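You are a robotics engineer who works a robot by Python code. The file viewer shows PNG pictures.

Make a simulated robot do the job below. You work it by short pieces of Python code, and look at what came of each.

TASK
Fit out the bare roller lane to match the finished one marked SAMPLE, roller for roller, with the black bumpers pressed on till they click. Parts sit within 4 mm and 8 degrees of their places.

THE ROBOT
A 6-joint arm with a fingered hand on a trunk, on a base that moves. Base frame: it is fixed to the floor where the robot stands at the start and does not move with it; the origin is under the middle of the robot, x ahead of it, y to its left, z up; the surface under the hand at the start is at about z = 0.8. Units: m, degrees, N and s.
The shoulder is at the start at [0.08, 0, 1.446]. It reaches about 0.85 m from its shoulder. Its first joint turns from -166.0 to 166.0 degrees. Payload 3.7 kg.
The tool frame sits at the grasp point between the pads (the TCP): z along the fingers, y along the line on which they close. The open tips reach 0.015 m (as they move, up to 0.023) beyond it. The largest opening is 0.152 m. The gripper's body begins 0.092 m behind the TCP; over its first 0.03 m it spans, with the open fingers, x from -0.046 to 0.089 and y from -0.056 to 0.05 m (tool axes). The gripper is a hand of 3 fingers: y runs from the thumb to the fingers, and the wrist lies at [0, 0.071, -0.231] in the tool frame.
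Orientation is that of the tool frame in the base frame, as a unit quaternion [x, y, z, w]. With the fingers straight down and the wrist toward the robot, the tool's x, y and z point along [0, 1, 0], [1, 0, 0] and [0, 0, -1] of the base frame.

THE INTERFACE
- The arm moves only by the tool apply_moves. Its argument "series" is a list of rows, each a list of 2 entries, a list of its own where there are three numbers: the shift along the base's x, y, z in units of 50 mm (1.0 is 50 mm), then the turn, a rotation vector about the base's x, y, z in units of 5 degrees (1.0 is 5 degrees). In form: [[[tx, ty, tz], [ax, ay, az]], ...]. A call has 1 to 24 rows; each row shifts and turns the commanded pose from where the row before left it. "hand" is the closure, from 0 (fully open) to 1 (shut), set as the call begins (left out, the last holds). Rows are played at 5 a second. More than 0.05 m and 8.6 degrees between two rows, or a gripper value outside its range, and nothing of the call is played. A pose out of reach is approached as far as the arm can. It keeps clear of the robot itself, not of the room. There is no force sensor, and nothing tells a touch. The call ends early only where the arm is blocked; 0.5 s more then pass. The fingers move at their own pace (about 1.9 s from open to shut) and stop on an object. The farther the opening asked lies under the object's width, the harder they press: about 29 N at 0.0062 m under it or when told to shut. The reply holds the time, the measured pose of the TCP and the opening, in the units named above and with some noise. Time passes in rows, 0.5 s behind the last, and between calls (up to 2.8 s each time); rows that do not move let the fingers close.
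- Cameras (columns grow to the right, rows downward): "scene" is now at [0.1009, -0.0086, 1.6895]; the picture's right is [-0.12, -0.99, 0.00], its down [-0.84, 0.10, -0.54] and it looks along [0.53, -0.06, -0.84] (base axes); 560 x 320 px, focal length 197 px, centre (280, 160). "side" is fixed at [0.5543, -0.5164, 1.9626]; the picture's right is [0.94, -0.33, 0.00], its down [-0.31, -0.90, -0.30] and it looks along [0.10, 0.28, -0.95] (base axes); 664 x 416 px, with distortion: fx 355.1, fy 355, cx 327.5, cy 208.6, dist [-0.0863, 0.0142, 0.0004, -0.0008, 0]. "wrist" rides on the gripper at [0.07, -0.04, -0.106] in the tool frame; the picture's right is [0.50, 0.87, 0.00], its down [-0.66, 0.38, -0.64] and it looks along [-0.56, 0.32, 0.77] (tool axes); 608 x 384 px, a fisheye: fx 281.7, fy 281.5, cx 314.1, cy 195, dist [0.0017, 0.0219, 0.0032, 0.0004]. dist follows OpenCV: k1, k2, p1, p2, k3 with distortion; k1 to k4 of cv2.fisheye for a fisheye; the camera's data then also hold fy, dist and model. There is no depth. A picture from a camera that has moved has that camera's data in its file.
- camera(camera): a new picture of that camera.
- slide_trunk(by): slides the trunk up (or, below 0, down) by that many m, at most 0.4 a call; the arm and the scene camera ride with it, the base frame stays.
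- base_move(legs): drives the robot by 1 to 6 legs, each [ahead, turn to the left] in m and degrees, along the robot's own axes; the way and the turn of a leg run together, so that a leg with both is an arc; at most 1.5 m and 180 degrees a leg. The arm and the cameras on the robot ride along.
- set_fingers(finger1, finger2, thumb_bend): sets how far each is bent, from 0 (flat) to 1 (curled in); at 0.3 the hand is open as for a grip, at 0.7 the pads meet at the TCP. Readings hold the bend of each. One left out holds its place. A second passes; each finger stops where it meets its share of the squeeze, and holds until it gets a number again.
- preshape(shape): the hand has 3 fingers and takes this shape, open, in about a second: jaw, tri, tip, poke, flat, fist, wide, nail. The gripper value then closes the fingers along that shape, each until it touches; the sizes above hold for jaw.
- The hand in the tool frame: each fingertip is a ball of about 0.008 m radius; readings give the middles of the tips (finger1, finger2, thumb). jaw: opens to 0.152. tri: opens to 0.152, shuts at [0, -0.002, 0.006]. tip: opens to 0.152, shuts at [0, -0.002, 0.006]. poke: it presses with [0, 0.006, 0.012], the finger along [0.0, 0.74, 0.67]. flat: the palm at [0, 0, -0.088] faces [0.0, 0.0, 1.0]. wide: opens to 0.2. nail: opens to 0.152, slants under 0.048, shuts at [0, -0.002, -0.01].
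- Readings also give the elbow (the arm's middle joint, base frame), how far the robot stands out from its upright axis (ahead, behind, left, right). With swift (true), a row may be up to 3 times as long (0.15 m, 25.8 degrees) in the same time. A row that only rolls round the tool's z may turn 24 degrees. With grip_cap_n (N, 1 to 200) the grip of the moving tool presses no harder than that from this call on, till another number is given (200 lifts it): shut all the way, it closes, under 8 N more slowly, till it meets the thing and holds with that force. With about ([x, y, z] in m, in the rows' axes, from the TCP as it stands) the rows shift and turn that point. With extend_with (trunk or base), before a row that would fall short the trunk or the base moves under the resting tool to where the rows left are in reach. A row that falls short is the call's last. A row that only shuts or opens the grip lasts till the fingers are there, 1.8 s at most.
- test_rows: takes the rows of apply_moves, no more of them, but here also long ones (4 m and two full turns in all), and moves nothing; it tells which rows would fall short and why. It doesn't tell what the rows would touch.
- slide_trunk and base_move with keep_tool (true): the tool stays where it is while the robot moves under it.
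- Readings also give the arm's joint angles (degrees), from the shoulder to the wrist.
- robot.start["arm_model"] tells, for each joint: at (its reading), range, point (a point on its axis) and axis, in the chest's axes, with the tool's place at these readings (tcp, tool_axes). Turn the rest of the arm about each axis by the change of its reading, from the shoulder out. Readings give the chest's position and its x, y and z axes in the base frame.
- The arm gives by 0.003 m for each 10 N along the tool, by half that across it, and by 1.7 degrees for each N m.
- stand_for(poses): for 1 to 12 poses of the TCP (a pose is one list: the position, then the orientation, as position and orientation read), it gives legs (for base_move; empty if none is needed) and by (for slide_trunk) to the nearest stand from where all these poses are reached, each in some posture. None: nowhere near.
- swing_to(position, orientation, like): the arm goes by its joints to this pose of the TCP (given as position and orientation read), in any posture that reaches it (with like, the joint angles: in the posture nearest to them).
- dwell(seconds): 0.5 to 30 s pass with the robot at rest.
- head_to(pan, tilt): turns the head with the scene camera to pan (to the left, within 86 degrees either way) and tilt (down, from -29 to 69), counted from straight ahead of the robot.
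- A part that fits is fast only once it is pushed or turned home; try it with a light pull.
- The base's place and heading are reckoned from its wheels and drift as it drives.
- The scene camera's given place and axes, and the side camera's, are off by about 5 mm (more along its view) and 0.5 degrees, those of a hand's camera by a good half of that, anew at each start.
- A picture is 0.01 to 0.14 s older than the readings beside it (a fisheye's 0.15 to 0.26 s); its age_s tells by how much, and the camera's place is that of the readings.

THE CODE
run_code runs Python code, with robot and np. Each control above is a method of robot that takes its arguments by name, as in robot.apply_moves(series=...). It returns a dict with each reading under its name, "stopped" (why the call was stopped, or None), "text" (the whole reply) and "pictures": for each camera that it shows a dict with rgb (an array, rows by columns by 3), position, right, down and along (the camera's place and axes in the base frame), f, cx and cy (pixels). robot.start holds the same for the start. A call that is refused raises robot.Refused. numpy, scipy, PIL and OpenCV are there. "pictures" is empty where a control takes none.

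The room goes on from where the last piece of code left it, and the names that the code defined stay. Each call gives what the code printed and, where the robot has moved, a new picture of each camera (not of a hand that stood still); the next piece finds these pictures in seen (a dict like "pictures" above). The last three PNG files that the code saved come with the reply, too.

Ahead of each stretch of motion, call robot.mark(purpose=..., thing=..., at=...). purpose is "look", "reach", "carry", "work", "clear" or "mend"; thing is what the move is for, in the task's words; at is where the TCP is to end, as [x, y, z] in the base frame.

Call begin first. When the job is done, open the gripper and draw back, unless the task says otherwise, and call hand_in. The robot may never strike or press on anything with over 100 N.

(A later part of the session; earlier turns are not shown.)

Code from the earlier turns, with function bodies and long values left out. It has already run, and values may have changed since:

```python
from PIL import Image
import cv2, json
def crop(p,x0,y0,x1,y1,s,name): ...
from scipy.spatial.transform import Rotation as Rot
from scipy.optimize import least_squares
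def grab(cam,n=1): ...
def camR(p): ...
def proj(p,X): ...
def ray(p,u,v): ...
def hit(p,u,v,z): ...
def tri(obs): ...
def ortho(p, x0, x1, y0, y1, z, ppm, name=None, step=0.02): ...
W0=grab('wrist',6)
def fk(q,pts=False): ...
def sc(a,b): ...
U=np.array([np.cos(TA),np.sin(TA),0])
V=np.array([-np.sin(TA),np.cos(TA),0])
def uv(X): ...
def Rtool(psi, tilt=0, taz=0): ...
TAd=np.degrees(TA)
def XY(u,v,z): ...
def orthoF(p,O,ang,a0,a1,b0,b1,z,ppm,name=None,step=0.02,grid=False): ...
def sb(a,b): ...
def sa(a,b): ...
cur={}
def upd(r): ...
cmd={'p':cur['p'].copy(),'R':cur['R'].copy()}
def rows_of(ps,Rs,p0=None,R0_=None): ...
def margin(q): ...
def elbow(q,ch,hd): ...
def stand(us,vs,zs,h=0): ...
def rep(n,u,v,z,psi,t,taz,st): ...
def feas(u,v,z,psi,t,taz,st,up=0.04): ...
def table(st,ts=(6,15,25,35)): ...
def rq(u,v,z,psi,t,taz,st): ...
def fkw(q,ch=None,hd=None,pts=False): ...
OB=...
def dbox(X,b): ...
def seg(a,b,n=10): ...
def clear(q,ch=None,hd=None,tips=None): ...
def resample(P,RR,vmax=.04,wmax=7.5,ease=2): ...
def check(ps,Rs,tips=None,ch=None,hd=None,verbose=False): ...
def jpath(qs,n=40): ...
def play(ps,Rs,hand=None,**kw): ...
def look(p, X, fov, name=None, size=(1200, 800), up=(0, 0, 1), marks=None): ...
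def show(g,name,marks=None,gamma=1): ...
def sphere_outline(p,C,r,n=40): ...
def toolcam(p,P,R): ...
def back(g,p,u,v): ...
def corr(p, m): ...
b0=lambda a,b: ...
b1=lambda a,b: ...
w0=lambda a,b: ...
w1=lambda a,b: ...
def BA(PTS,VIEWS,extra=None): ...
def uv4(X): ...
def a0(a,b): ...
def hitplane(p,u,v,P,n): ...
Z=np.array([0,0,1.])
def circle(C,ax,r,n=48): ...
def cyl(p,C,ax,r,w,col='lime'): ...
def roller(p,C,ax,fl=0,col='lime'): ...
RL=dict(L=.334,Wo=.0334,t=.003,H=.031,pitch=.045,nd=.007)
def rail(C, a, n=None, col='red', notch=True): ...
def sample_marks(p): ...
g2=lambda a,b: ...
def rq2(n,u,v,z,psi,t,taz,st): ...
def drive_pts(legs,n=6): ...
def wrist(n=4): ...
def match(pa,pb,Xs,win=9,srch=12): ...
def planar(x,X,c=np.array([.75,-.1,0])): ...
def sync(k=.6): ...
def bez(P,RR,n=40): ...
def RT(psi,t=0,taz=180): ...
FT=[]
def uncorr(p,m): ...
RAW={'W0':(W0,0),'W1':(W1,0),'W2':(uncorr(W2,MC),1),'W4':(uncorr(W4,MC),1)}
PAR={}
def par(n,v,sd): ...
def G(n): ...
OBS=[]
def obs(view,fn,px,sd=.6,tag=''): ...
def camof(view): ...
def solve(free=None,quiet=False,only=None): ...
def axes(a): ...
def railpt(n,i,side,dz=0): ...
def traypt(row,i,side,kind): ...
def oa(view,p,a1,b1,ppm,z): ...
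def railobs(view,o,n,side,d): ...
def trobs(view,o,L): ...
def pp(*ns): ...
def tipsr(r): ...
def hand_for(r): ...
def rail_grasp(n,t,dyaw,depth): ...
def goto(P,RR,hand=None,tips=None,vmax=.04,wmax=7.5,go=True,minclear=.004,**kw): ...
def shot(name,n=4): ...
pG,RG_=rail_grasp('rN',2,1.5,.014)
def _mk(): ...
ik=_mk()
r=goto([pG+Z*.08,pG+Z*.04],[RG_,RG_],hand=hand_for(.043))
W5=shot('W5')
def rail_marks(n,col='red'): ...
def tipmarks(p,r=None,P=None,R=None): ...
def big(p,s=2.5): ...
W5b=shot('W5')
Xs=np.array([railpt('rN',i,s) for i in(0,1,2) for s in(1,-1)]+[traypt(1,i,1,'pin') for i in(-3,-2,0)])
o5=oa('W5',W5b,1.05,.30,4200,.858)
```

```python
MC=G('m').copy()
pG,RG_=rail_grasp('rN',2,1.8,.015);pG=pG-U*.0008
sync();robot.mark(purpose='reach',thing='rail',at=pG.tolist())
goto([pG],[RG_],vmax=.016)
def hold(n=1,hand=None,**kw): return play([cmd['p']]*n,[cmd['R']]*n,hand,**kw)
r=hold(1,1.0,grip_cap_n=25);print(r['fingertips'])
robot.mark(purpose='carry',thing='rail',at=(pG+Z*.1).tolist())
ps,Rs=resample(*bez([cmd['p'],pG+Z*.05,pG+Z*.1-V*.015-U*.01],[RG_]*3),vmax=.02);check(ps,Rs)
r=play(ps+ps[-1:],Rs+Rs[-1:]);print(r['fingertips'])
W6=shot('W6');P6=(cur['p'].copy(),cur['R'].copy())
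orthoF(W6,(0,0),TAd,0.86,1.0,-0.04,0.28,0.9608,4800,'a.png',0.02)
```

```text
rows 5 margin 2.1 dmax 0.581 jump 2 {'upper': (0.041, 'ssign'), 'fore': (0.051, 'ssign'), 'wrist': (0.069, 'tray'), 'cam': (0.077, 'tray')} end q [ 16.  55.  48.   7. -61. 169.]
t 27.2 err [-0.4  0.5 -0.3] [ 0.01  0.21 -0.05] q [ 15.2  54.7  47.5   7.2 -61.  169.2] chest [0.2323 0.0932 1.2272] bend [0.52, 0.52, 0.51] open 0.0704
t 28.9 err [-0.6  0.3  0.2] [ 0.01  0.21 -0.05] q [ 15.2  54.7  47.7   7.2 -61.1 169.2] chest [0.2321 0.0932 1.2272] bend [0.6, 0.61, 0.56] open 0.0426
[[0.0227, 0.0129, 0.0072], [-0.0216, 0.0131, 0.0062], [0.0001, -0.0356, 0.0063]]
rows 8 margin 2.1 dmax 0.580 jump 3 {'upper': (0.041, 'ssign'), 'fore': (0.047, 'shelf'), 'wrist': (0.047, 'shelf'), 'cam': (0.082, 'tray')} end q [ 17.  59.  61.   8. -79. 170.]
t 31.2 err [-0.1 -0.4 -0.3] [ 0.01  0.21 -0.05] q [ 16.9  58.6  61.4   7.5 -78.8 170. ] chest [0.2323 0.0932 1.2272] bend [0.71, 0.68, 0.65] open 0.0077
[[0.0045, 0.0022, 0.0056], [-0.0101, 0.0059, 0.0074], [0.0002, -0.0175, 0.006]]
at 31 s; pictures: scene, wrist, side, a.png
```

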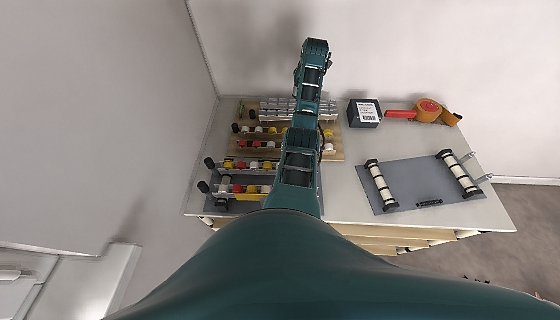

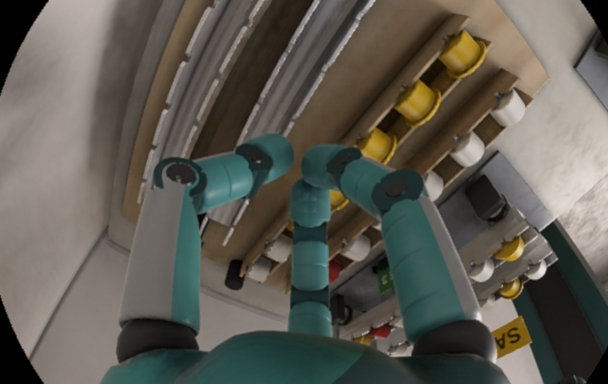

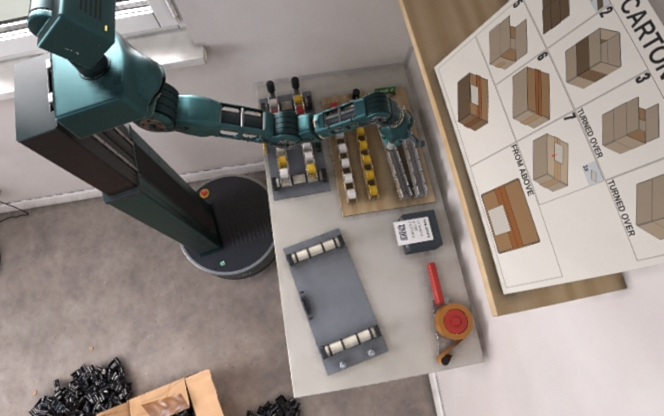

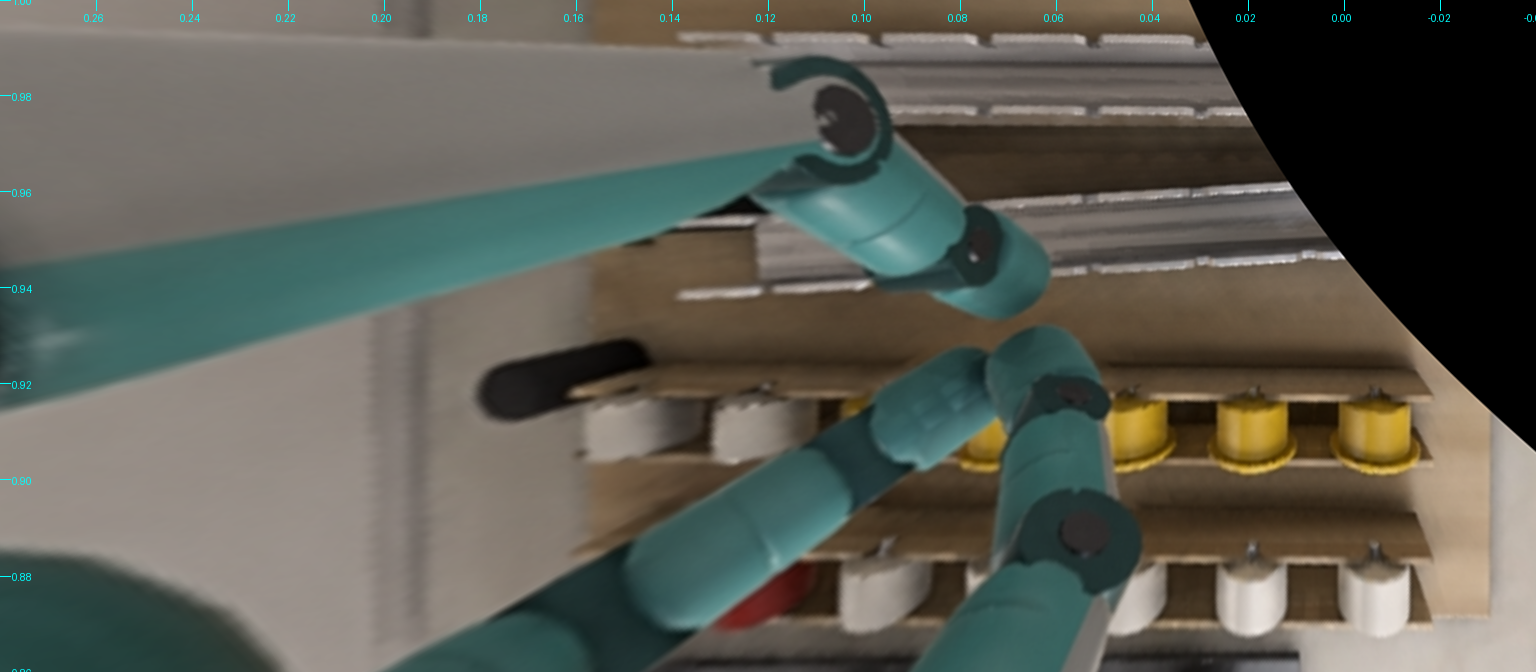

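```python
r=upd(robot.dwell(seconds=0.5));print(r['time'],r['bend'],r['fingertips'],r['opening'])
W6=shot('W6')
orthoF(W6,(0,0),TAd,0.88,1.05,-0.04,0.30,0.8608,4400,'a.png',0.02)
```

```text
31.8 [0.7, 0.69, 0.7] [[0.0051, 0.0026, 0.0068], [-0.0079, 0.0038, 0.007], [-0.0003, -0.0093, 0.0075]] 0.0001
at 32 s; pictures: scene, wrist, side, a.png
```

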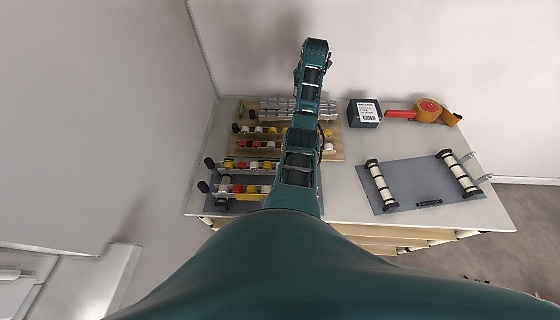

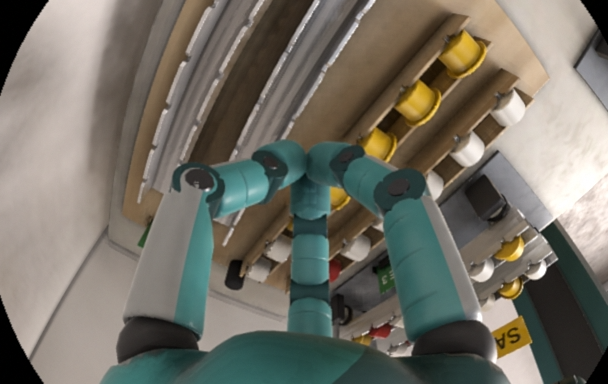

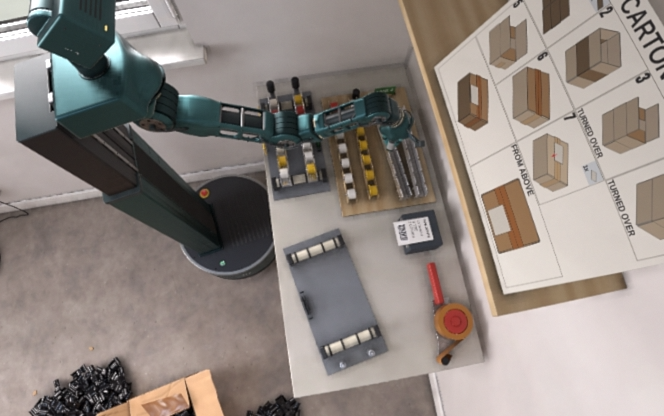

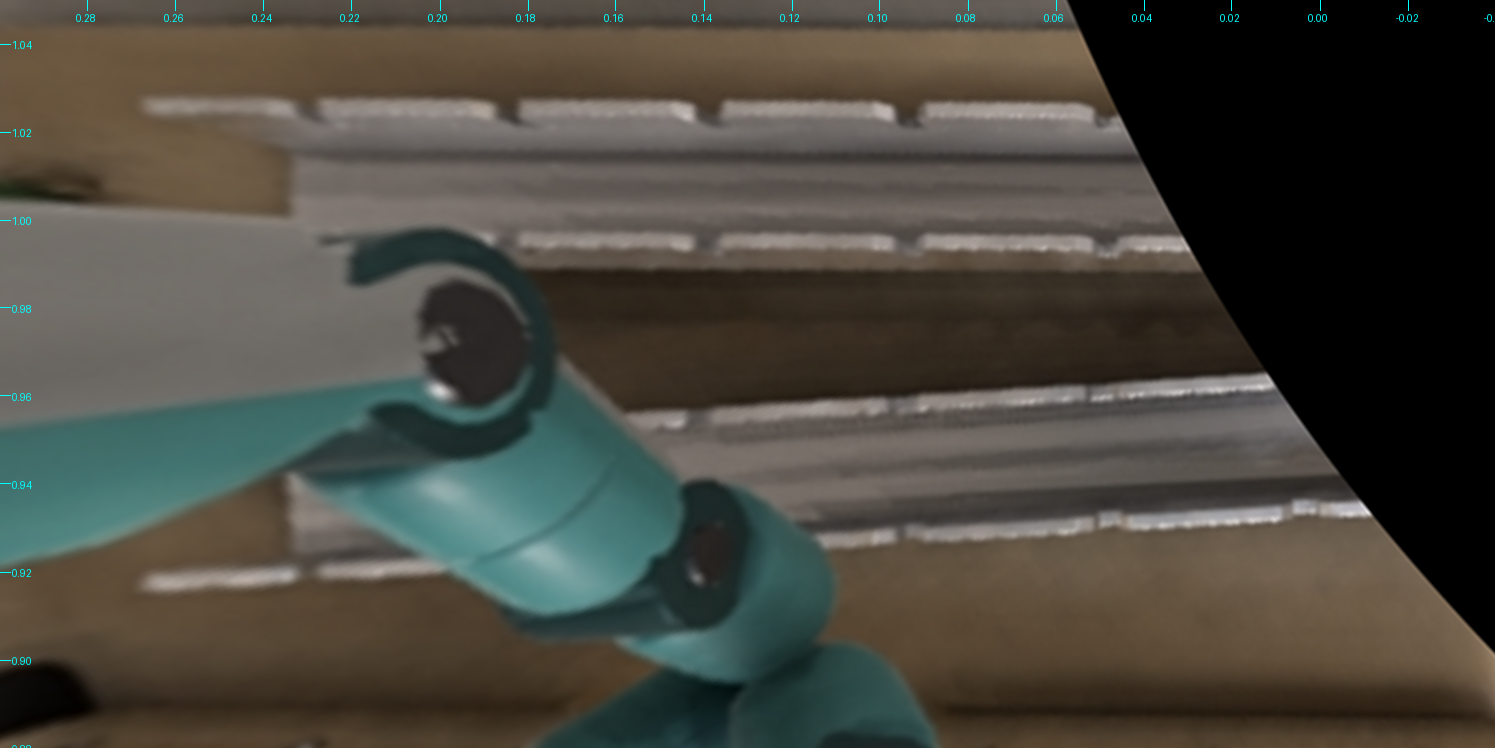

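```python
o6=oa('W6',W6,1.05,.30,4400,.8608)
par('rN2',[.9434,.095,.8608,.06],[.02,.02,.0005,.1])
railobs('W6',o6,'rN2',-1,{4:(141,583),3:(308,572),0:(908,537),-1:(1107,525),-2:(1306,514)});railobs('W6',o6,'rN2',1,{1:(700,416),0:(902,404),-1:(1101,392)})
railobs('W6',o6,'rF',1,{4:(142,105),3:(308,106),2:(508,107),1:(708,108),0:(908,110)});railobs('W6',o6,'rF',-1,{1:(707,241),0:(908,242),-1:(1106,243)})
SD=solve(free=['rN2','dvW6'],only=['W6']);pp('rN2','dvW6')
def bend_for(r): return .3+(.084-r)/.19
pG,RG_=rail_grasp('rN2',2,.5,.016)
sync();robot.mark(purpose='mend',thing='rail',at=pG.tolist())
goto([pG+Z*.07,pG+Z*.05,pG],[RG_]*3,hand=hand_for(.043),vmax=.02)
def fing(f1=None,f2=None,th=None):
    a={k:float(v) for k,v in dict(finger1=f1,finger2=f2,thumb_bend=th).items() if v is not None}
    r=upd(robot.set_fingers(**a));ft(r);return r
def ft(r=None):
    r=cur['r'] if r is None else r;t=np.array(r['fingertips'])*1e3
    print('t',r['time'],'r',np.hypot(t[:,0],t[:,1]).round(1),'z',t[:,2].round(1),'bend',r['bend'],'stopped',r['stopped'])
fing(bend_for(.0315),bend_for(.0315),.7)
upd(robot.dwell(seconds=1));ft()
W7=shot('W7');show(big(W7,2),'a.png',rail_marks('rN2')+tipmarks(W7),.85)
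```

```text
cost 7.1 n 32 {'W6': 0.18}
rN2 [0.9434 0.0953 0.861  0.0579] sd [0.3 0.3 0.4 2.8]
dvW6 [-0.0005  0.0004  0.0003  0.0002  0.0012  0.0002] sd [0.4 0.4 0.4 1.5 1.4 1.7]
rows 8 margin 1.7 dmax 0.586 jump 3 {'upper': (0.051, 'ssign'), 'fore': (0.05, 'shelf'), 'wrist': (0.05, 'shelf'), 'cam': (0.076, 'tray')} end q [ 16.  56.  44.   7. -59. 169.]
t 34.0 err [-1.1  0.1 -1.9] [-0.03  0.22  0.26] q [ 15.1  56.4  43.6   7.3 -58.7 169. ] chest [0.2323 0.0932 1.2272] bend [0.52, 0.51, 0.52] open 0.0686
t 35.2 r [34.8 34.2 26.2] z [ 6.   6.  11.8] bend [0.56, 0.57, 0.66] stopped None
t 36.2 r [33.1 33.5 26.2] z [ 6.4  6.2 11.8] bend [0.57, 0.57, 0.66] stopped None
at 36 s; pictures: scene, wrist, side, a.png
```

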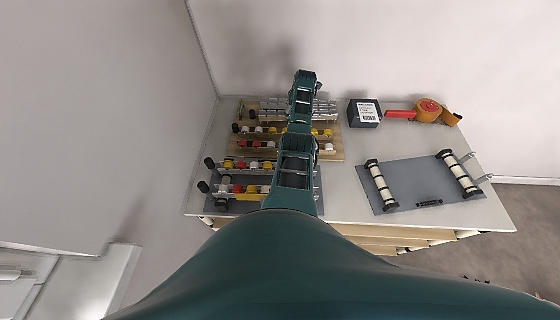

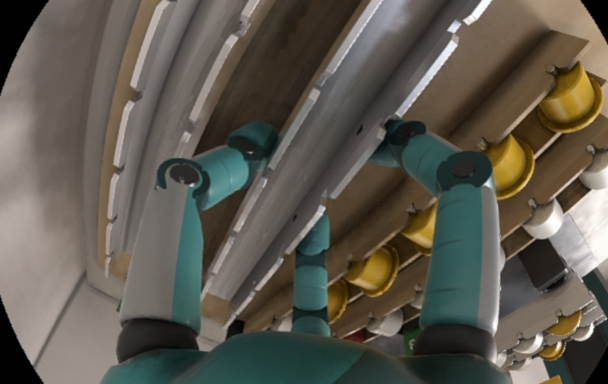

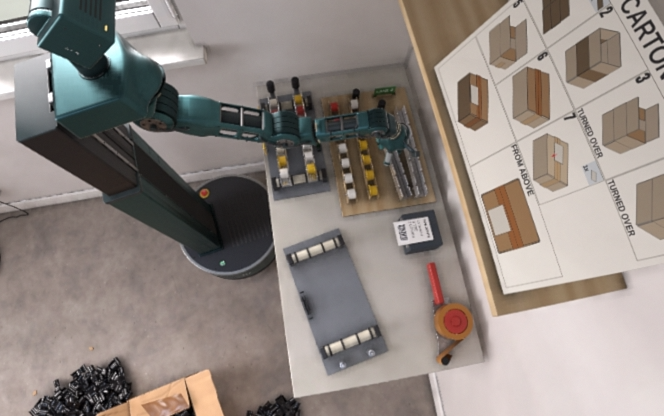

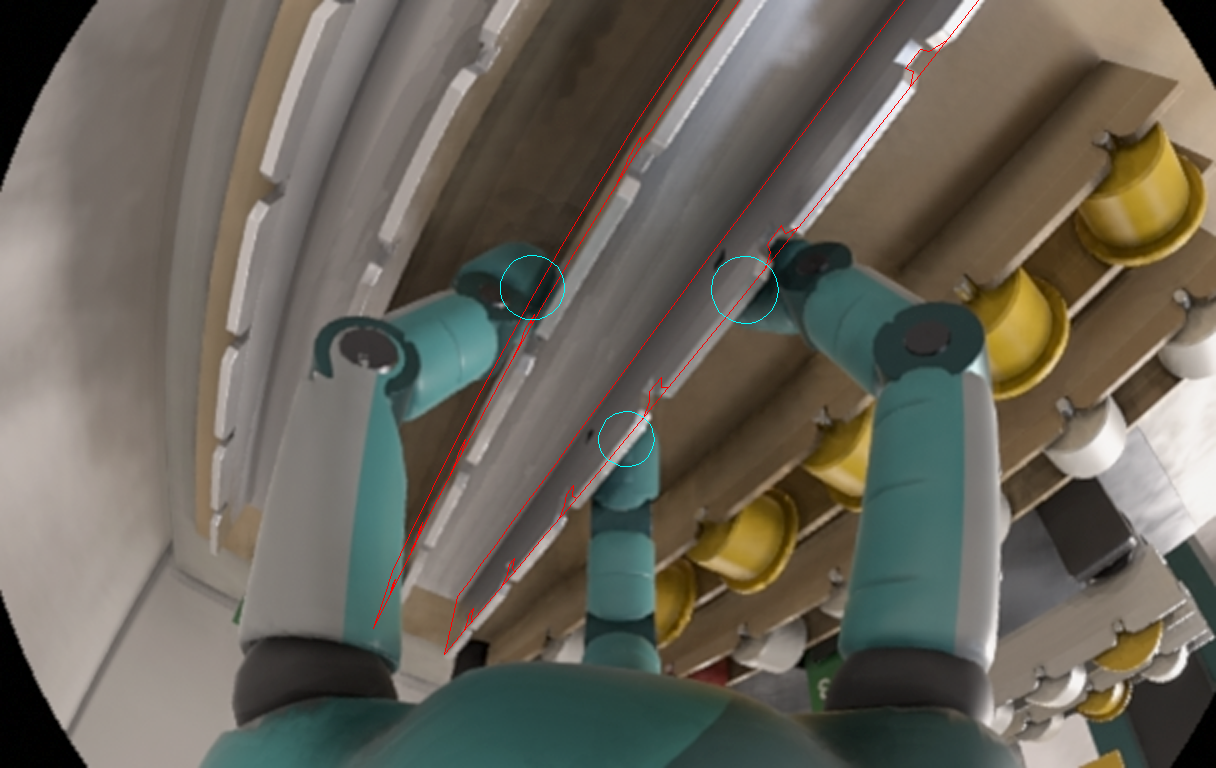

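```python
sync();robot.mark(purpose='carry',thing='rail',at=(cmd['p']+Z*.03).tolist())
p=cmd['p'].copy();r=play([p+Z*d for d in(.003,.009,.017,.025,.03,.03)],[cmd['R']]*6);ft()
W8=shot('W8');P8=(cur['p'].copy(),cur['R'].copy())
u,v,z,a=G('rN2');show(big(W8,2.5),'a.png',rail(XY(u,v,z+.03),axes(a)[0])+tipmarks(W8),.85)
```

```text
t 37.5 err [-0.4  0.6 -1.1] [-0.05 -0.07  0.1 ] q [ 15.1  56.9  49.1   7.  -64.4 169.8] chest [0.2327 0.0931 1.2272] bend [0.57, 0.57, 0.66] open 0.0381
t 37.5 r [33.2 33.9 26.2] z [ 5.3  4.6 11.8] bend [0.57, 0.57, 0.66] stopped None
at 37 s; pictures: scene, wrist, side, a.png
```

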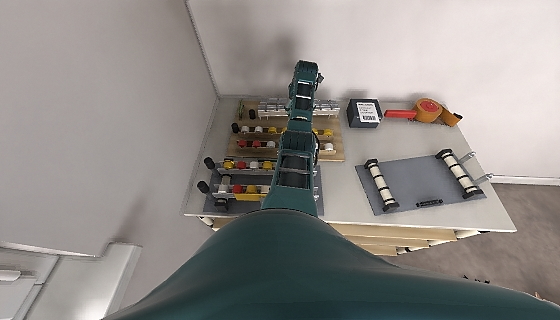

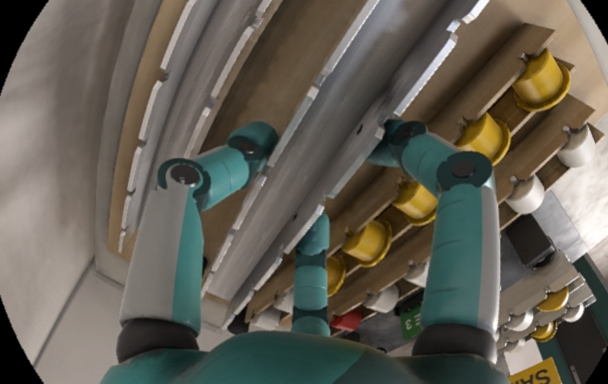

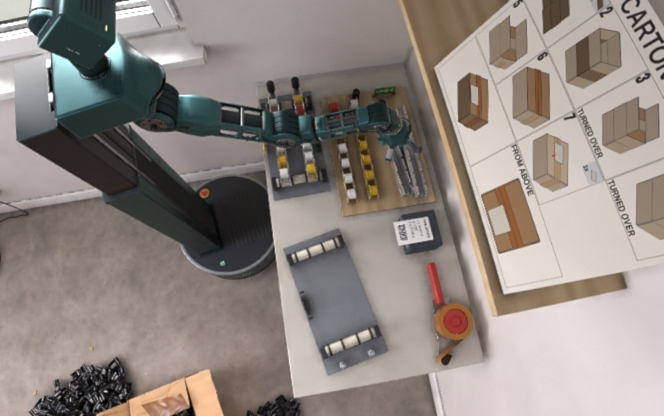

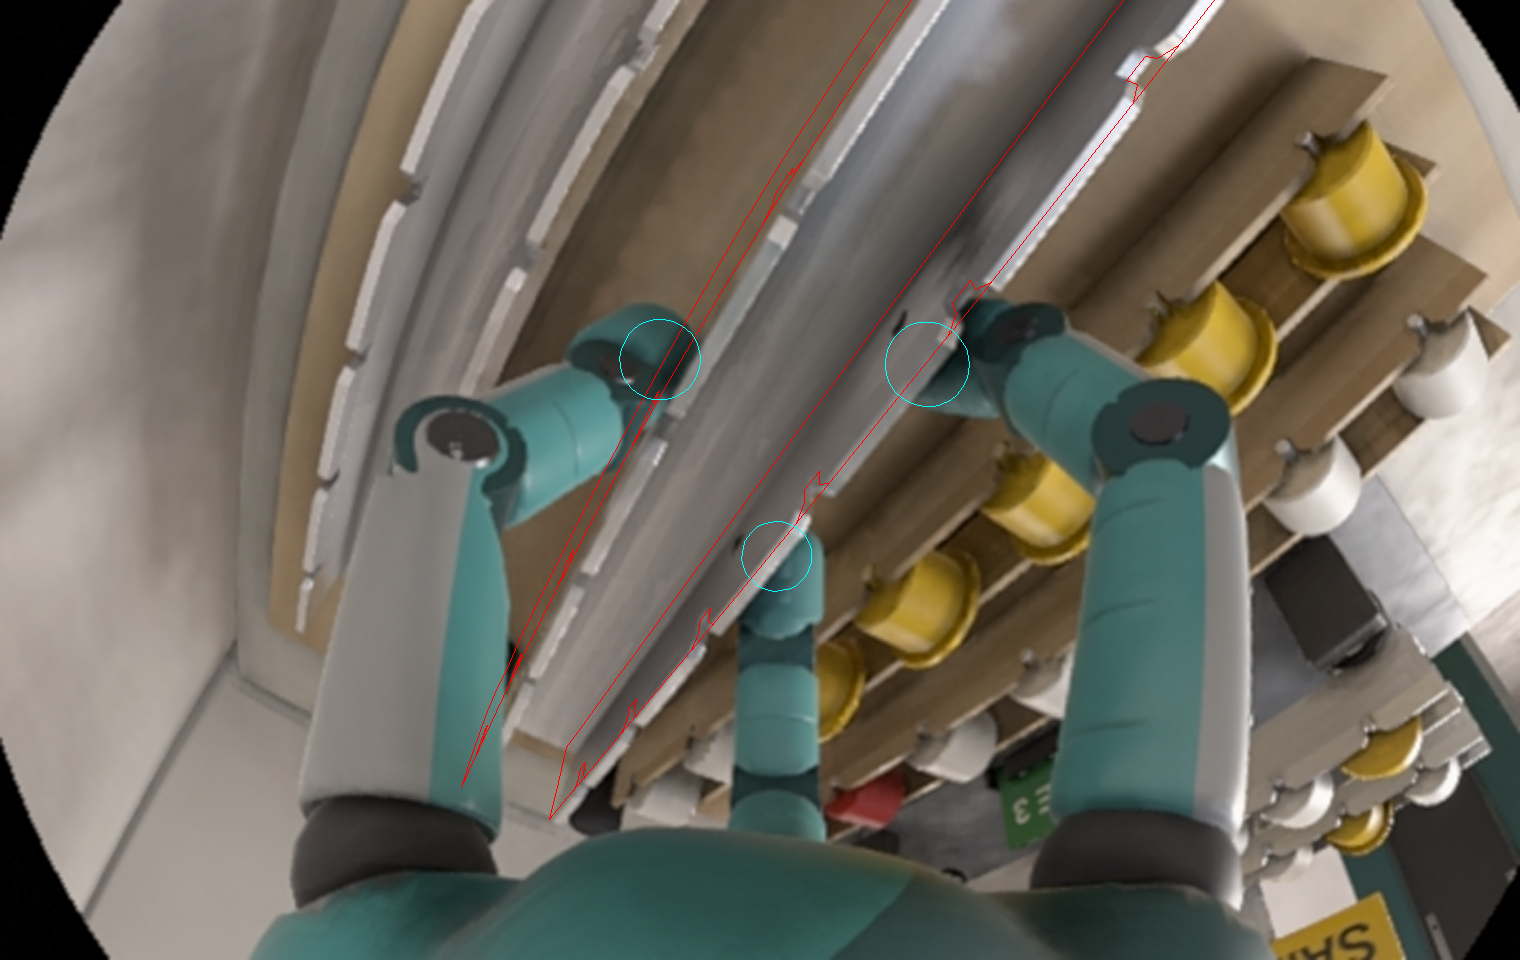

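```python
im=orthoF(W8,(0,0),TAd,0.905,0.98,0.02,0.30,0.891,5500,None,0.02)
g=look(W8,XY(.935,.25,.875),.09,None,(800,500),up=Z)
A=Image.new('RGB',(1540,920));A.paste(im,(0,0));A.paste(show(g,None,None,.8),(0,420));A.save('a.png');gE=g
```

```text
at 37 s; pictures: a.png
```

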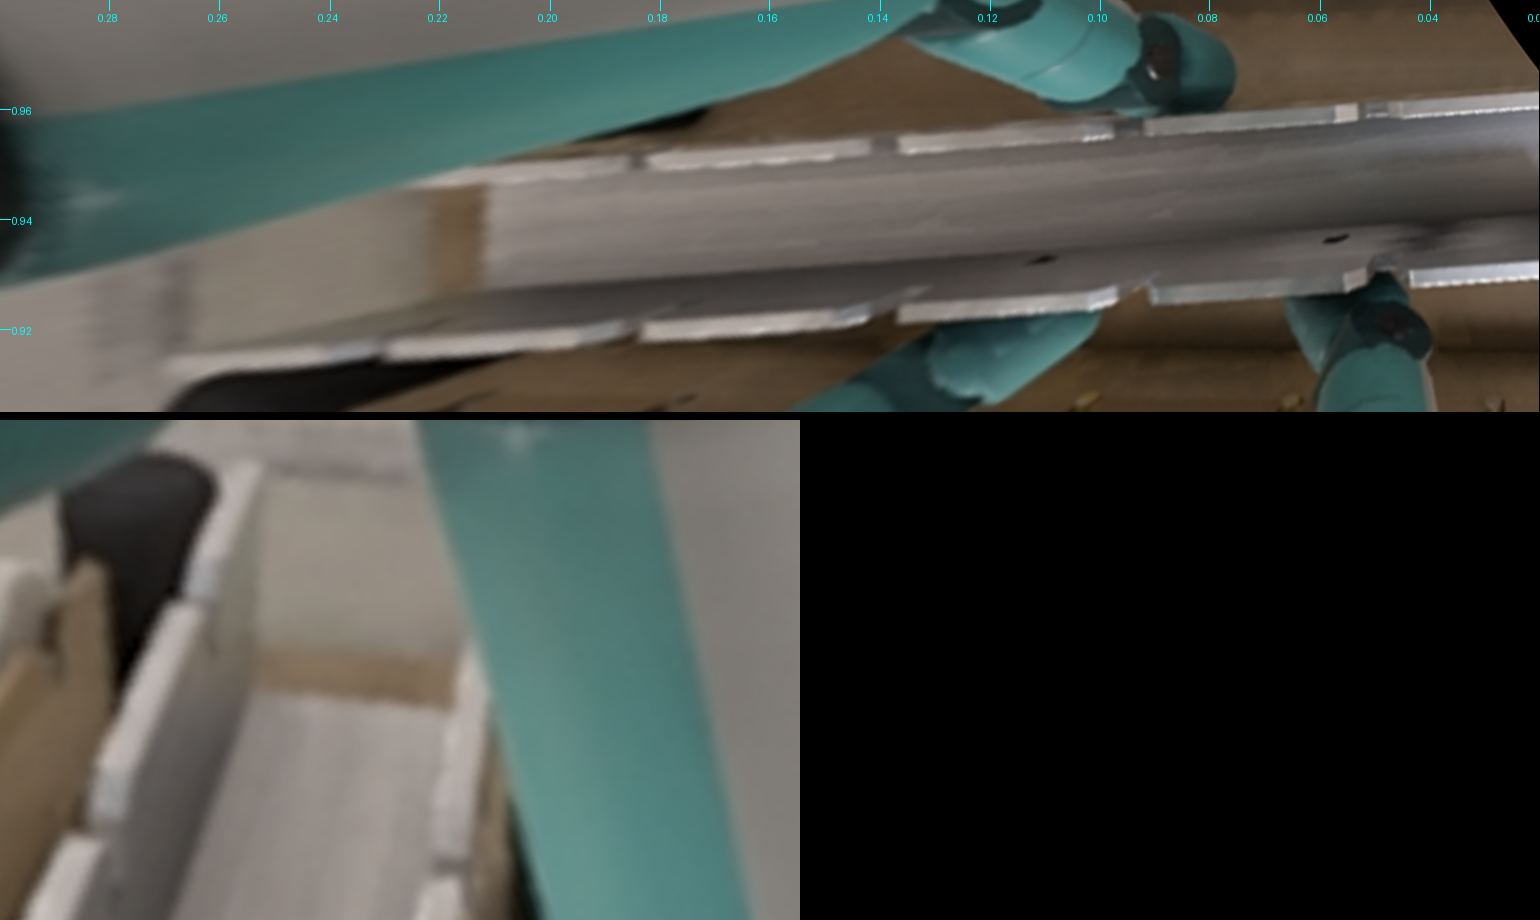

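```python
def fitrail(p,L,C0,a0_):
    # L: list of (local point [along, across, up], pixel)
    X=np.array([l[0] for l in L]);px=np.array([l[1] for l in L]);A,N=axes(a0_);B=np.array([A,N,Z]).T
    def f(x):
        Y=X.copy();Y[Y[:,2]<-.01,2]+=x[6]
        return np.concatenate([((proj(p,C0+x[:3]+Y@(Rot.from_rotvec(x[3:6]).as_matrix()@B).T)-px)/.7).ravel(),[x[6]/.002]])
    r=least_squares(f,np.zeros(7),x_scale=1e-3);sd=np.sqrt(np.diag(np.linalg.inv(r.jac.T@r.jac)));Bm=Rot.from_rotvec(r.x[3:6]).as_matrix()@B
    print('C',uv4(C0+r.x[:3]),'yaw %.2f pitch(left up) %.2f roll(far up) %.2f'%(np.degrees(np.arctan2(-Bm[:,0]@U,Bm[:,0]@V)),np.degrees(Bm[2,0]),np.degrees(Bm[2,1])),'floor',round(r.x[6],4),'rms',np.sqrt(np.mean(r.fun**2)).round(2),'sd',(sd[:3]*1e3).round(1),np.degrees(sd[3:6]).round(2))
    return C0+r.x[:3],Bm
def rloc(i,side): pi,w,h=G('rl');return [np.sign(i)*h if abs(i)==4 else i*pi,side*w/2,0]
o8=oa('W8',W8,.98,.30,5500,.891)
L=[(rloc(i,-1),o8(*p)) for i,p in {-1:(1378,279),0:(1125,296),1:(869,314),2:(611,332),3:(355,351),4:(160,367)}.items()]
L+=[(rloc(i,1),o8(*p)) for i,p in {-1:(1368,111),0:(1114,129),1:(868,146),2:(620,163)}.items()]
L+=[([.174,-.0137,-.028],back(gE,W8,250,270)),([.174,.0137,-.028],back(gE,W8,452,288))]
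Cr,Br=fitrail(W8,L,XY(.943,.095,.891),.058)
HR=(P8[1].T@(Cr-P8[0]),P8[1].T@Br);print('in hand',HR[0].round(4),HR[1].round(3))
S2=grab('side',8);C2=grab('scene',8)
crop(S2,275,220,395,385,7,'a.png');crop(C2,345,135,505,225,9,'b.png');crop(S2,320,80,440,225,7,'c.png')
```

```text
C [0.9418 0.0956 0.892 ] yaw 4.20 pitch(left up) -0.03 roll(far up) -4.04 floor -0.003 rms 1.3 sd [0.2 0.3 0.5] [0.23 0.56 0.1 ]
in hand [ 0.0007 -0.0075 -0.013 ] [[-1.    -0.002  0.002]
 [ 0.002 -0.994 -0.109]
 [-0.002  0.109 -0.994]]
at 37 s; pictures: a.png, b.png, c.png
```

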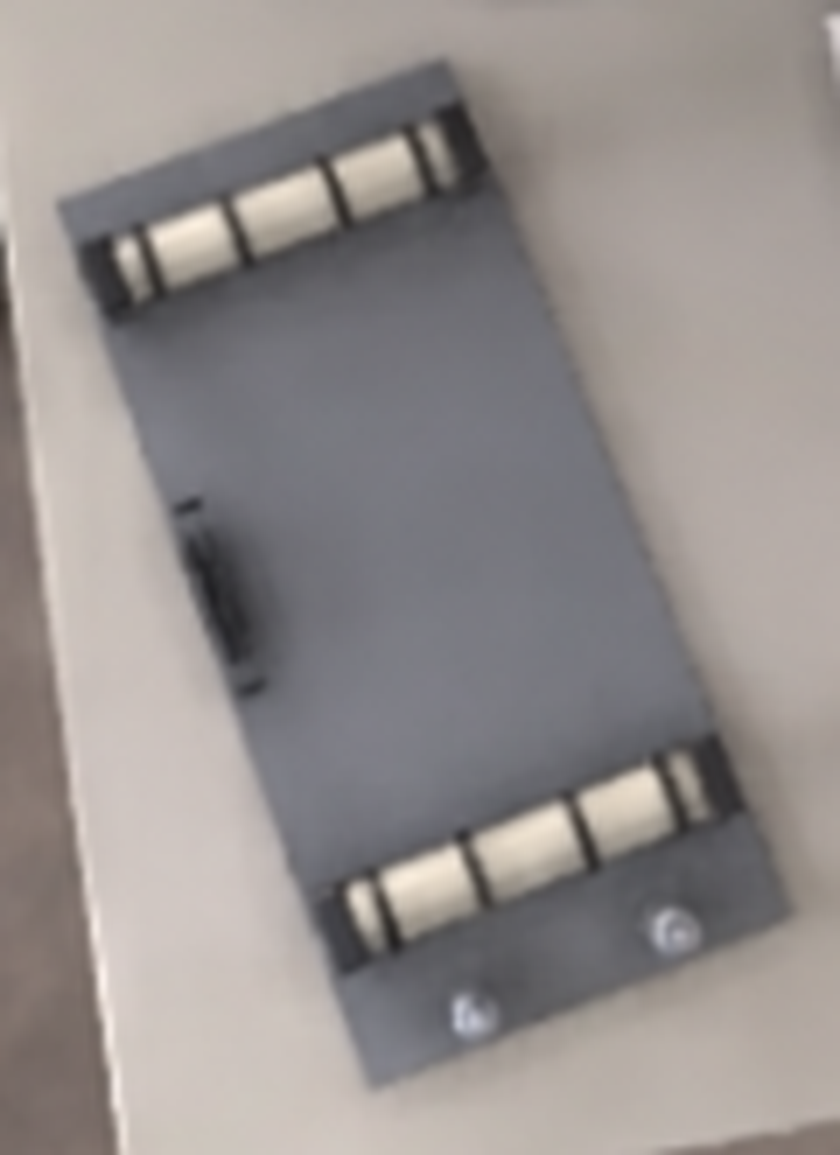

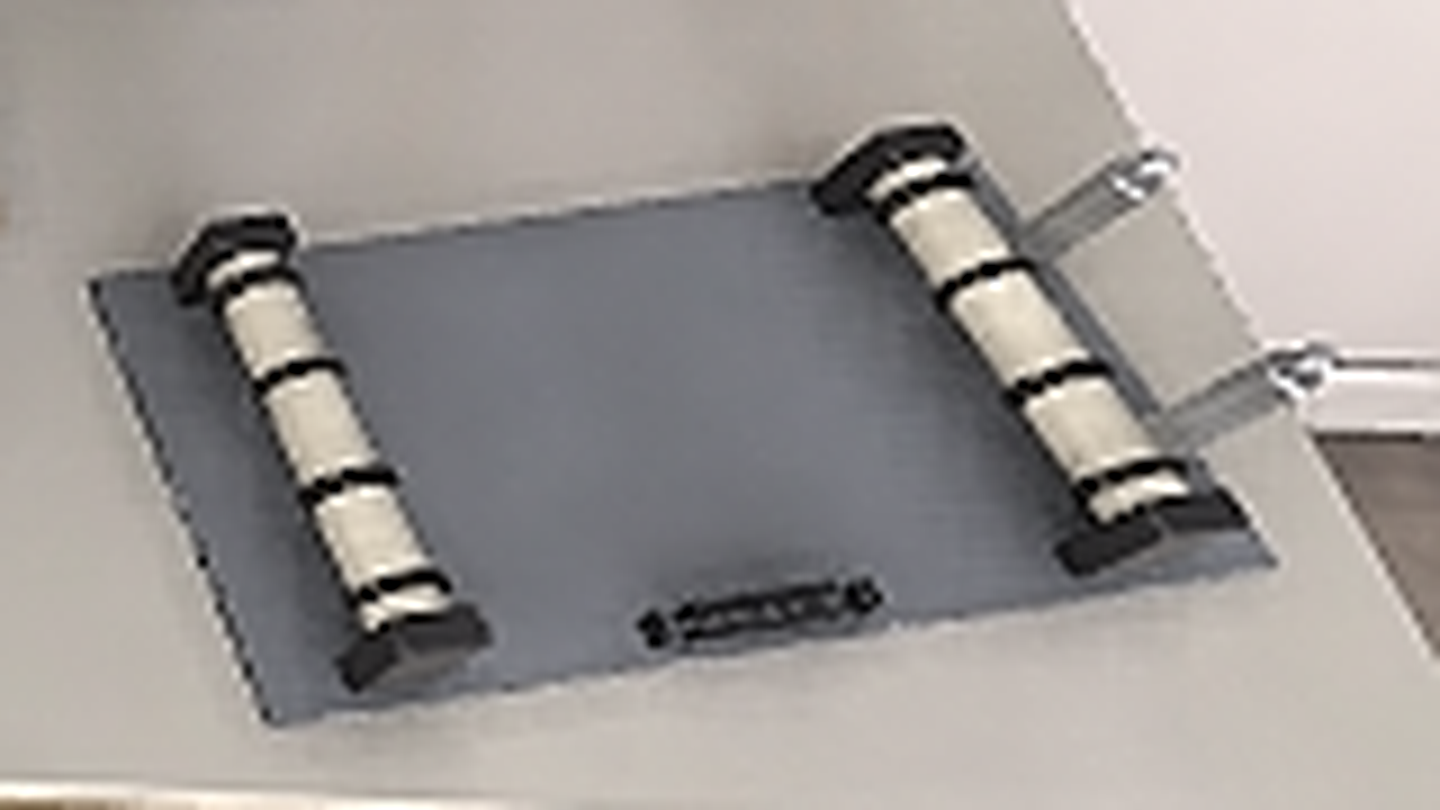

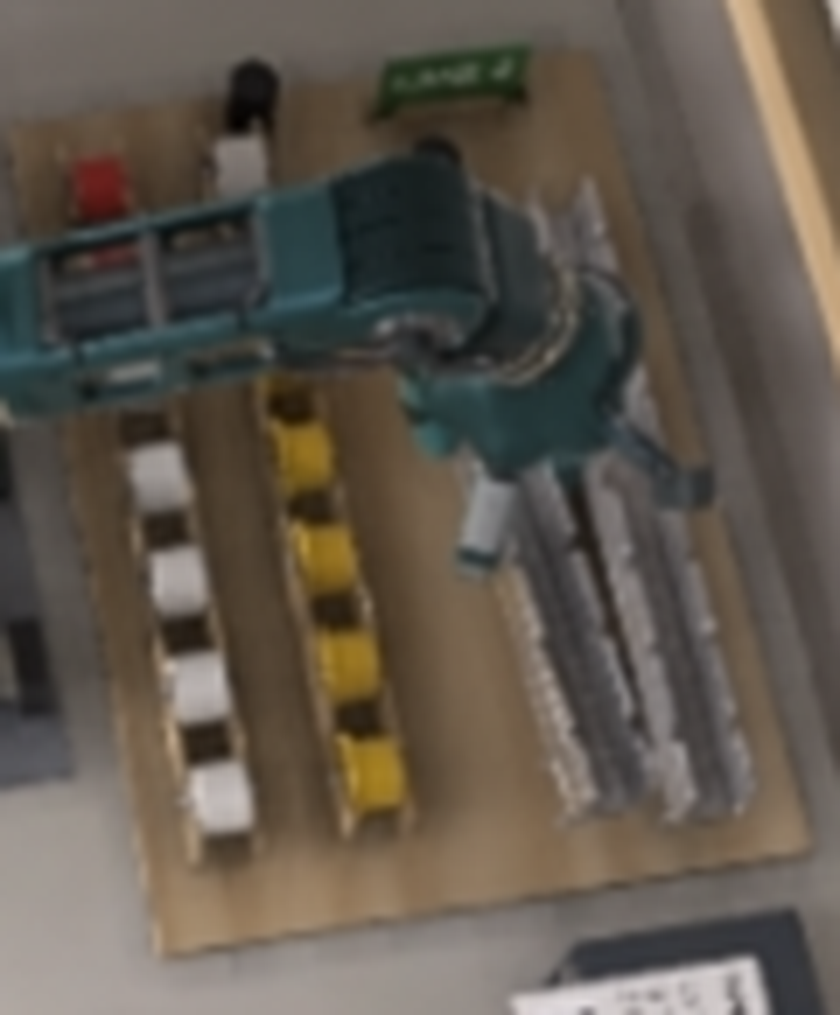

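```python
RAW['S']=(S2,0);par('dvS',np.zeros(6),[.005,.005,.008]+[np.radians(.5)]*3)
RAW['C2']=(C2,1);par('dvC2',np.zeros(6),[.005,.005,.008]+[np.radians(.5)]*3)
_camof=camof
def camof(view):
    if view[0] in 'SC':
        m=PAR['m'][0];PAR['m'][0]=np.zeros(6);g=_camof(view);PAR['m'][0]=m;return g
    return _camof(view)
par('ln',[.665,-.345,.838,.204],[.05,.05,.01,.1])  # centre u,v, pipe axis z, angle
par('ld',[.15,.045,.0225,.1,.185,.235,.038,.203,.055],[.005,.003,.003,.005,.01,.01,.006,.01,.01]) # half span, rail offset, collar half gap, plate half width, plate left, plate right, axis over plate, post along, post top over axis
def LP(s,n,dz=0):
    u,v,z,a=G('ln');A,N=axes(a);return XY(u,v,z+dz)+A*s+N*n
def collar(e,k,campos=None):
    d=G('ld');C=LP(e*d[0],[-d[1]-d[2],-d[1]+d[2],d[1]-d[2],d[1]+d[2]][k])
    if campos is None: return C
    N=axes(G('ln')[3])[1];w=campos-C;w=w-N*(w@N);return C+.017*w/np.linalg.norm(w)
def plate(e,k): d=G('ld');return LP(d[4] if e>0 else -d[5],k*d[3],-d[6])
def post(k): d=G('ld');return LP(-d[7],k*d[1],d[8])
def cp(x0,y0,s): return lambda a,b:(x0+a/s-.5,y0+b/s-.5)
ca=cp(275,220,7);cb=cp(345,135,9);cc=cp(320,80,7)
for e,L in{1:[(146,258),(238,225),(334,191),(424,160)],-1:[(381,909),(477,870),(580,830),(676,790)]}.items():
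    for k,p in enumerate(L): obs('S',lambda e=e,k=k:collar(e,k,S2['position']),ca(*p),.35)
for (e,k),p in{(1,-1):(57,203),(1,1):(446,58),(-1,-1):(373,1092),(-1,1):(795,912)}.items(): obs('S',lambda e=e,k=k:plate(e,k),ca(*p),.4)
for k,p in{-1:(472,1016),1:(675,932)}.items(): obs('S',lambda k=k:post(k),ca(*p),.4)
for e,L in{1:[(400,583),(345,481),(298,371),(253,283)],-1:[(1130,471),(1058,379),(985,273),(925,190)]}.items():
    for k,p in enumerate(L): obs('C2',lambda e=e,k=k:collar(e,k,C2['position']),cb(*p),.5)
for (e,k),p in{(1,-1):(272,724),(1,1):(90,284),(-1,-1):(1280,563)}.items(): obs('C2',lambda e=e,k=k:plate(e,k),cb(*p),.5)
for k,p in{-1:(1312,362),1:(1152,168)}.items(): obs('C2',lambda k=k:post(k),cb(*p),.6)
for (row,i),p in{(0,-3):(220,798),(0,-2):(199,688),(0,-1):(179,580),(0,0):(159,477),(0,3):(99,183),(1,3):(240,162),(1,-3):(371,772),(1,-2):(349,662),(1,-1):(326,556),(1,0):(304,453)}.items():
    obs('S',lambda row=row,i=i:traypt(row,i,0,'pin')+Z*.003,cc(*p),.6)
for (e,k),p in{(1,-1):(437/2.2-.5,467/2.2-.5),(1,1):(751/2.2-.5,577/2.2-.5)}.items(): obs('W0',lambda e=e,k=k:plate(e,k),p,1)
for k,p in enumerate([(460,582),(533,605),(611,628)]): obs('W0',lambda k=k:collar(1,k,W0['position']),(p[0]/2.2-.5,p[1]/2.2-.5),1)
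SD=solve();pp('ln','ld','dvS','F0','rl','tr')
```

```text
cost 154.9 n 360 {'C2': 0.29, 'S': 0.24, 'T': 0.42, 'W0': 0.26, 'W1': 0.69, 'W2': 0.27, 'W4': 0.55, 'W5': 0.53, 'W6': 0.16}
m [ 1.83  1.54 -0.41] [-0.22  0.02  0.  ] sd [0.58 0.93 1.22] [0.13 0.13 0.17]
ln [ 0.6581 -0.3438  0.8338  0.1987] sd [2.2 2.3 1.8 4.7]
ld [0.15   0.0449 0.0215 0.0987 0.1981 0.2209 0.0339 0.1987 0.0442] sd [0.8 0.4 0.3 0.7 1.2 1.6 1.3 1.3 2.1]
dvS [ 0.0016 -0.0002  0.0036 -0.0033  0.004   0.0001] sd [4.3 4.2 5.  3.5 3.6 5.1]
F0 [-0.001   0.0051  0.0037] sd [1.3 1.4 4.4]
rl [0.0454 0.0304 0.1743] sd [0.2 0.2 0.8]
tr [ 0.7776  0.1452  0.8404 -0.0059  0.0579  0.0744  0.0295  0.0063  0.0332
  0.1992] sd [0.8 0.7 1.1 3.5 0.2 0.4 0.5 0.6 0.5 0.7]
at 37 s; pictures: none, as the robot has not moved
```

```python
OB['lane']=(.53,.79,-.57,-.15,.79,.853);OB['posts']=(.645,.755,-.56,-.52,.79,.885);OB['tray']=(.74,1.06,-.1,.37,.79,.862)
def railpts(H): return [H[0]+H[1]@np.array([s,n,-.05]) for s in np.linspace(-.17,.17,9) for n in(-.012,.012)]
def rail_place(k,H,dz=0,ds=0,dn=0,da=0):
    a=G('ln')[3]+np.radians(da);A,N=axes(a);R=np.array([A,N,Z]).T@H[1].T
    return LP(ds,k*G('ld')[1]+dn,.048+dz)-R@H[0],R
pH,RH=rail_place(-1,HR,.05);pF,_=rail_place(-1,HR,0);check([pF],[RH])
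sync();p0=cmd['p'].copy()
ps,Rs=resample(*bez([p0,p0+Z*.13-U*.02,XY(.80,-.03,1.04),XY(.70,-.22,1.03),pH+Z*.1,pH],[cmd['R'],cmd['R'],RH,RH,RH,RH]),vmax=.035)
mm,dm,W=check(ps,Rs,railpts(HR))
print([round(clear(ik(a,b,cur['ch'],cur['hd'])[0],tips=railpts(HR))['tips'][0],3) for a,b in zip(ps,Rs)])
print([round(clear(ik(a,b,cur['ch'],cur['hd'])[0])['upper'][0],3) for a,b in zip(ps,Rs)])
print([ik(a,b,cur['ch'],cur['hd'])[0][5].round() for a,b in zip(ps,Rs)])
```

```text
rows 1 margin 23.8 dmax 0.579 jump 0 {'upper': (0.165, 'sample'), 'fore': (0.175, 'sample'), 'wrist': (0.092, 'lane'), 'cam': (0.103, 'lane')} end q [ 77.  55.  49.  45. -91. 108.]
rows 21 margin 2.0 dmax 0.575 jump 8 {'upper': (0.03, 'ssign'), 'fore': (0.04, 'ssign'), 'wrist': (0.052, 'shelf'), 'cam': (0.088, 'wall'), 'tips': (-0.01, 'tray')} end q [ 77.  57.  55.  45. -97. 114.]
[-0.01, 0.006, 0.018, 0.004, 0.016, 0.028, 0.04, 0.054, 0.069, 0.077, 0.074, 0.074, 0.073, 0.08, 0.093, 0.104, 0.079, 0.053, 0.023, -0.002, -0.007]
[0.053, 0.051, 0.046, 0.04, 0.034, 0.03, 0.031, 0.037, 0.047, 0.061, 0.075, 0.088, 0.103, 0.116, 0.129, 0.144, 0.158, 0.171, 0.178, 0.178, 0.177]
[np.float64(-66.0), np.float64(-72.0), np.float64(-80.0), np.float64(-86.0), np.float64(-92.0), np.float64(-96.0), np.float64(-100.0), np.float64(-103.0), np.float64(-105.0), np.float64(-106.0), np.float64(-108.0), np.float64(-108.0), np.float64(-109.0), np.float64(-109.0), np.float64(-108.0), np.float64(-107.0), np.float64(-106.0), np.float64(-104.0), np.float64(-101.0), np.float64(-98.0), np.float64(-97.0)]
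at 37 s; pictures: none, as the robot has not moved
```

```python
ps,Rs=resample(*bez([p0,p0+Z*.13-U*.01,XY(.87,.07,1.03),XY(.72,-.20,1.04),pH+Z*.1,pH],[cmd['R'],cmd['R'],cmd['R'],RH,RH,RH]),vmax=.035)
mm,dm,W=check(ps,Rs,railpts(HR))
c=[round(clear(ik(a,b,cur['ch'],cur['hd'])[0],tips=railpts(HR))['tips'][0],3) for a,b in zip(ps,Rs)];print(c)
assert mm>1 and min(c[2:-3])>.012
robot.mark(purpose='carry',thing='rail',at=pF.tolist())
play(ps+ps[-1:],Rs+Rs[-1:]);ft()
W9=shot('W9');P9=(cur['p'].copy(),cur['R'].copy())
def lane_marks():
    d=G('ld');A,N=axes(G('ln')[3]);m=[]
    for e in(1,-1):
        for k in range(4): m+=[(circle(collar(e,k),N,.0175),'lime')]
    c=[plate(1,1),plate(1,-1),plate(-1,-1),plate(-1,1),plate(1,1)]
    return m+[(seg(a,b,20),'lime') for a,b in zip(c,c[1:])]+[(post(k),'lime') for k in(1,-1)]
def held_marks(H): return rail(cur['p']+cur['R']@H[0],cur['R']@H[1][:,0],cur['R']@H[1][:,1])
RL['H']=.034
show(big(W9,2.5),'a.png',lane_marks()+held_marks(HR),.85)
S3=grab('side',6);show(look(S3,LP(0,0),.5,None,(1300,700),up=axes(G('ln')[3])[1]),'b.png')
```

```text
rows 22 margin 1.5 dmax 0.576 jump 7 {'upper': (0.04, 'ssign'), 'fore': (0.038, 'shelf'), 'wrist': (0.038, 'shelf'), 'cam': (0.087, 'wall'), 'tips': (-0.01, 'tray')} end q [ 77.  57.  55.  45. -97. 114.]
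[-0.01, 0.006, 0.027, 0.017, 0.022, 0.033, 0.042, 0.052, 0.064, 0.077, 0.08, 0.075, 0.073, 0.072, 0.08, 0.094, 0.1, 0.075, 0.05, 0.022, -0.002, -0.007]
t 42.5 err [-0.4 -2.   0.6] [-0.14  0.4  -0.21] q [ 76.2  57.5  55.1  45.  -97.1 114.5] chest [0.2325 0.0928 1.2267] bend [0.57, 0.57, 0.66] open 0.038
t 42.5 r [33.2 33.9 26.2] z [ 5.3  4.6 11.8] bend [0.57, 0.57, 0.66] stopped None
at 42 s; pictures: scene, wrist, side, a.png, b.png
```

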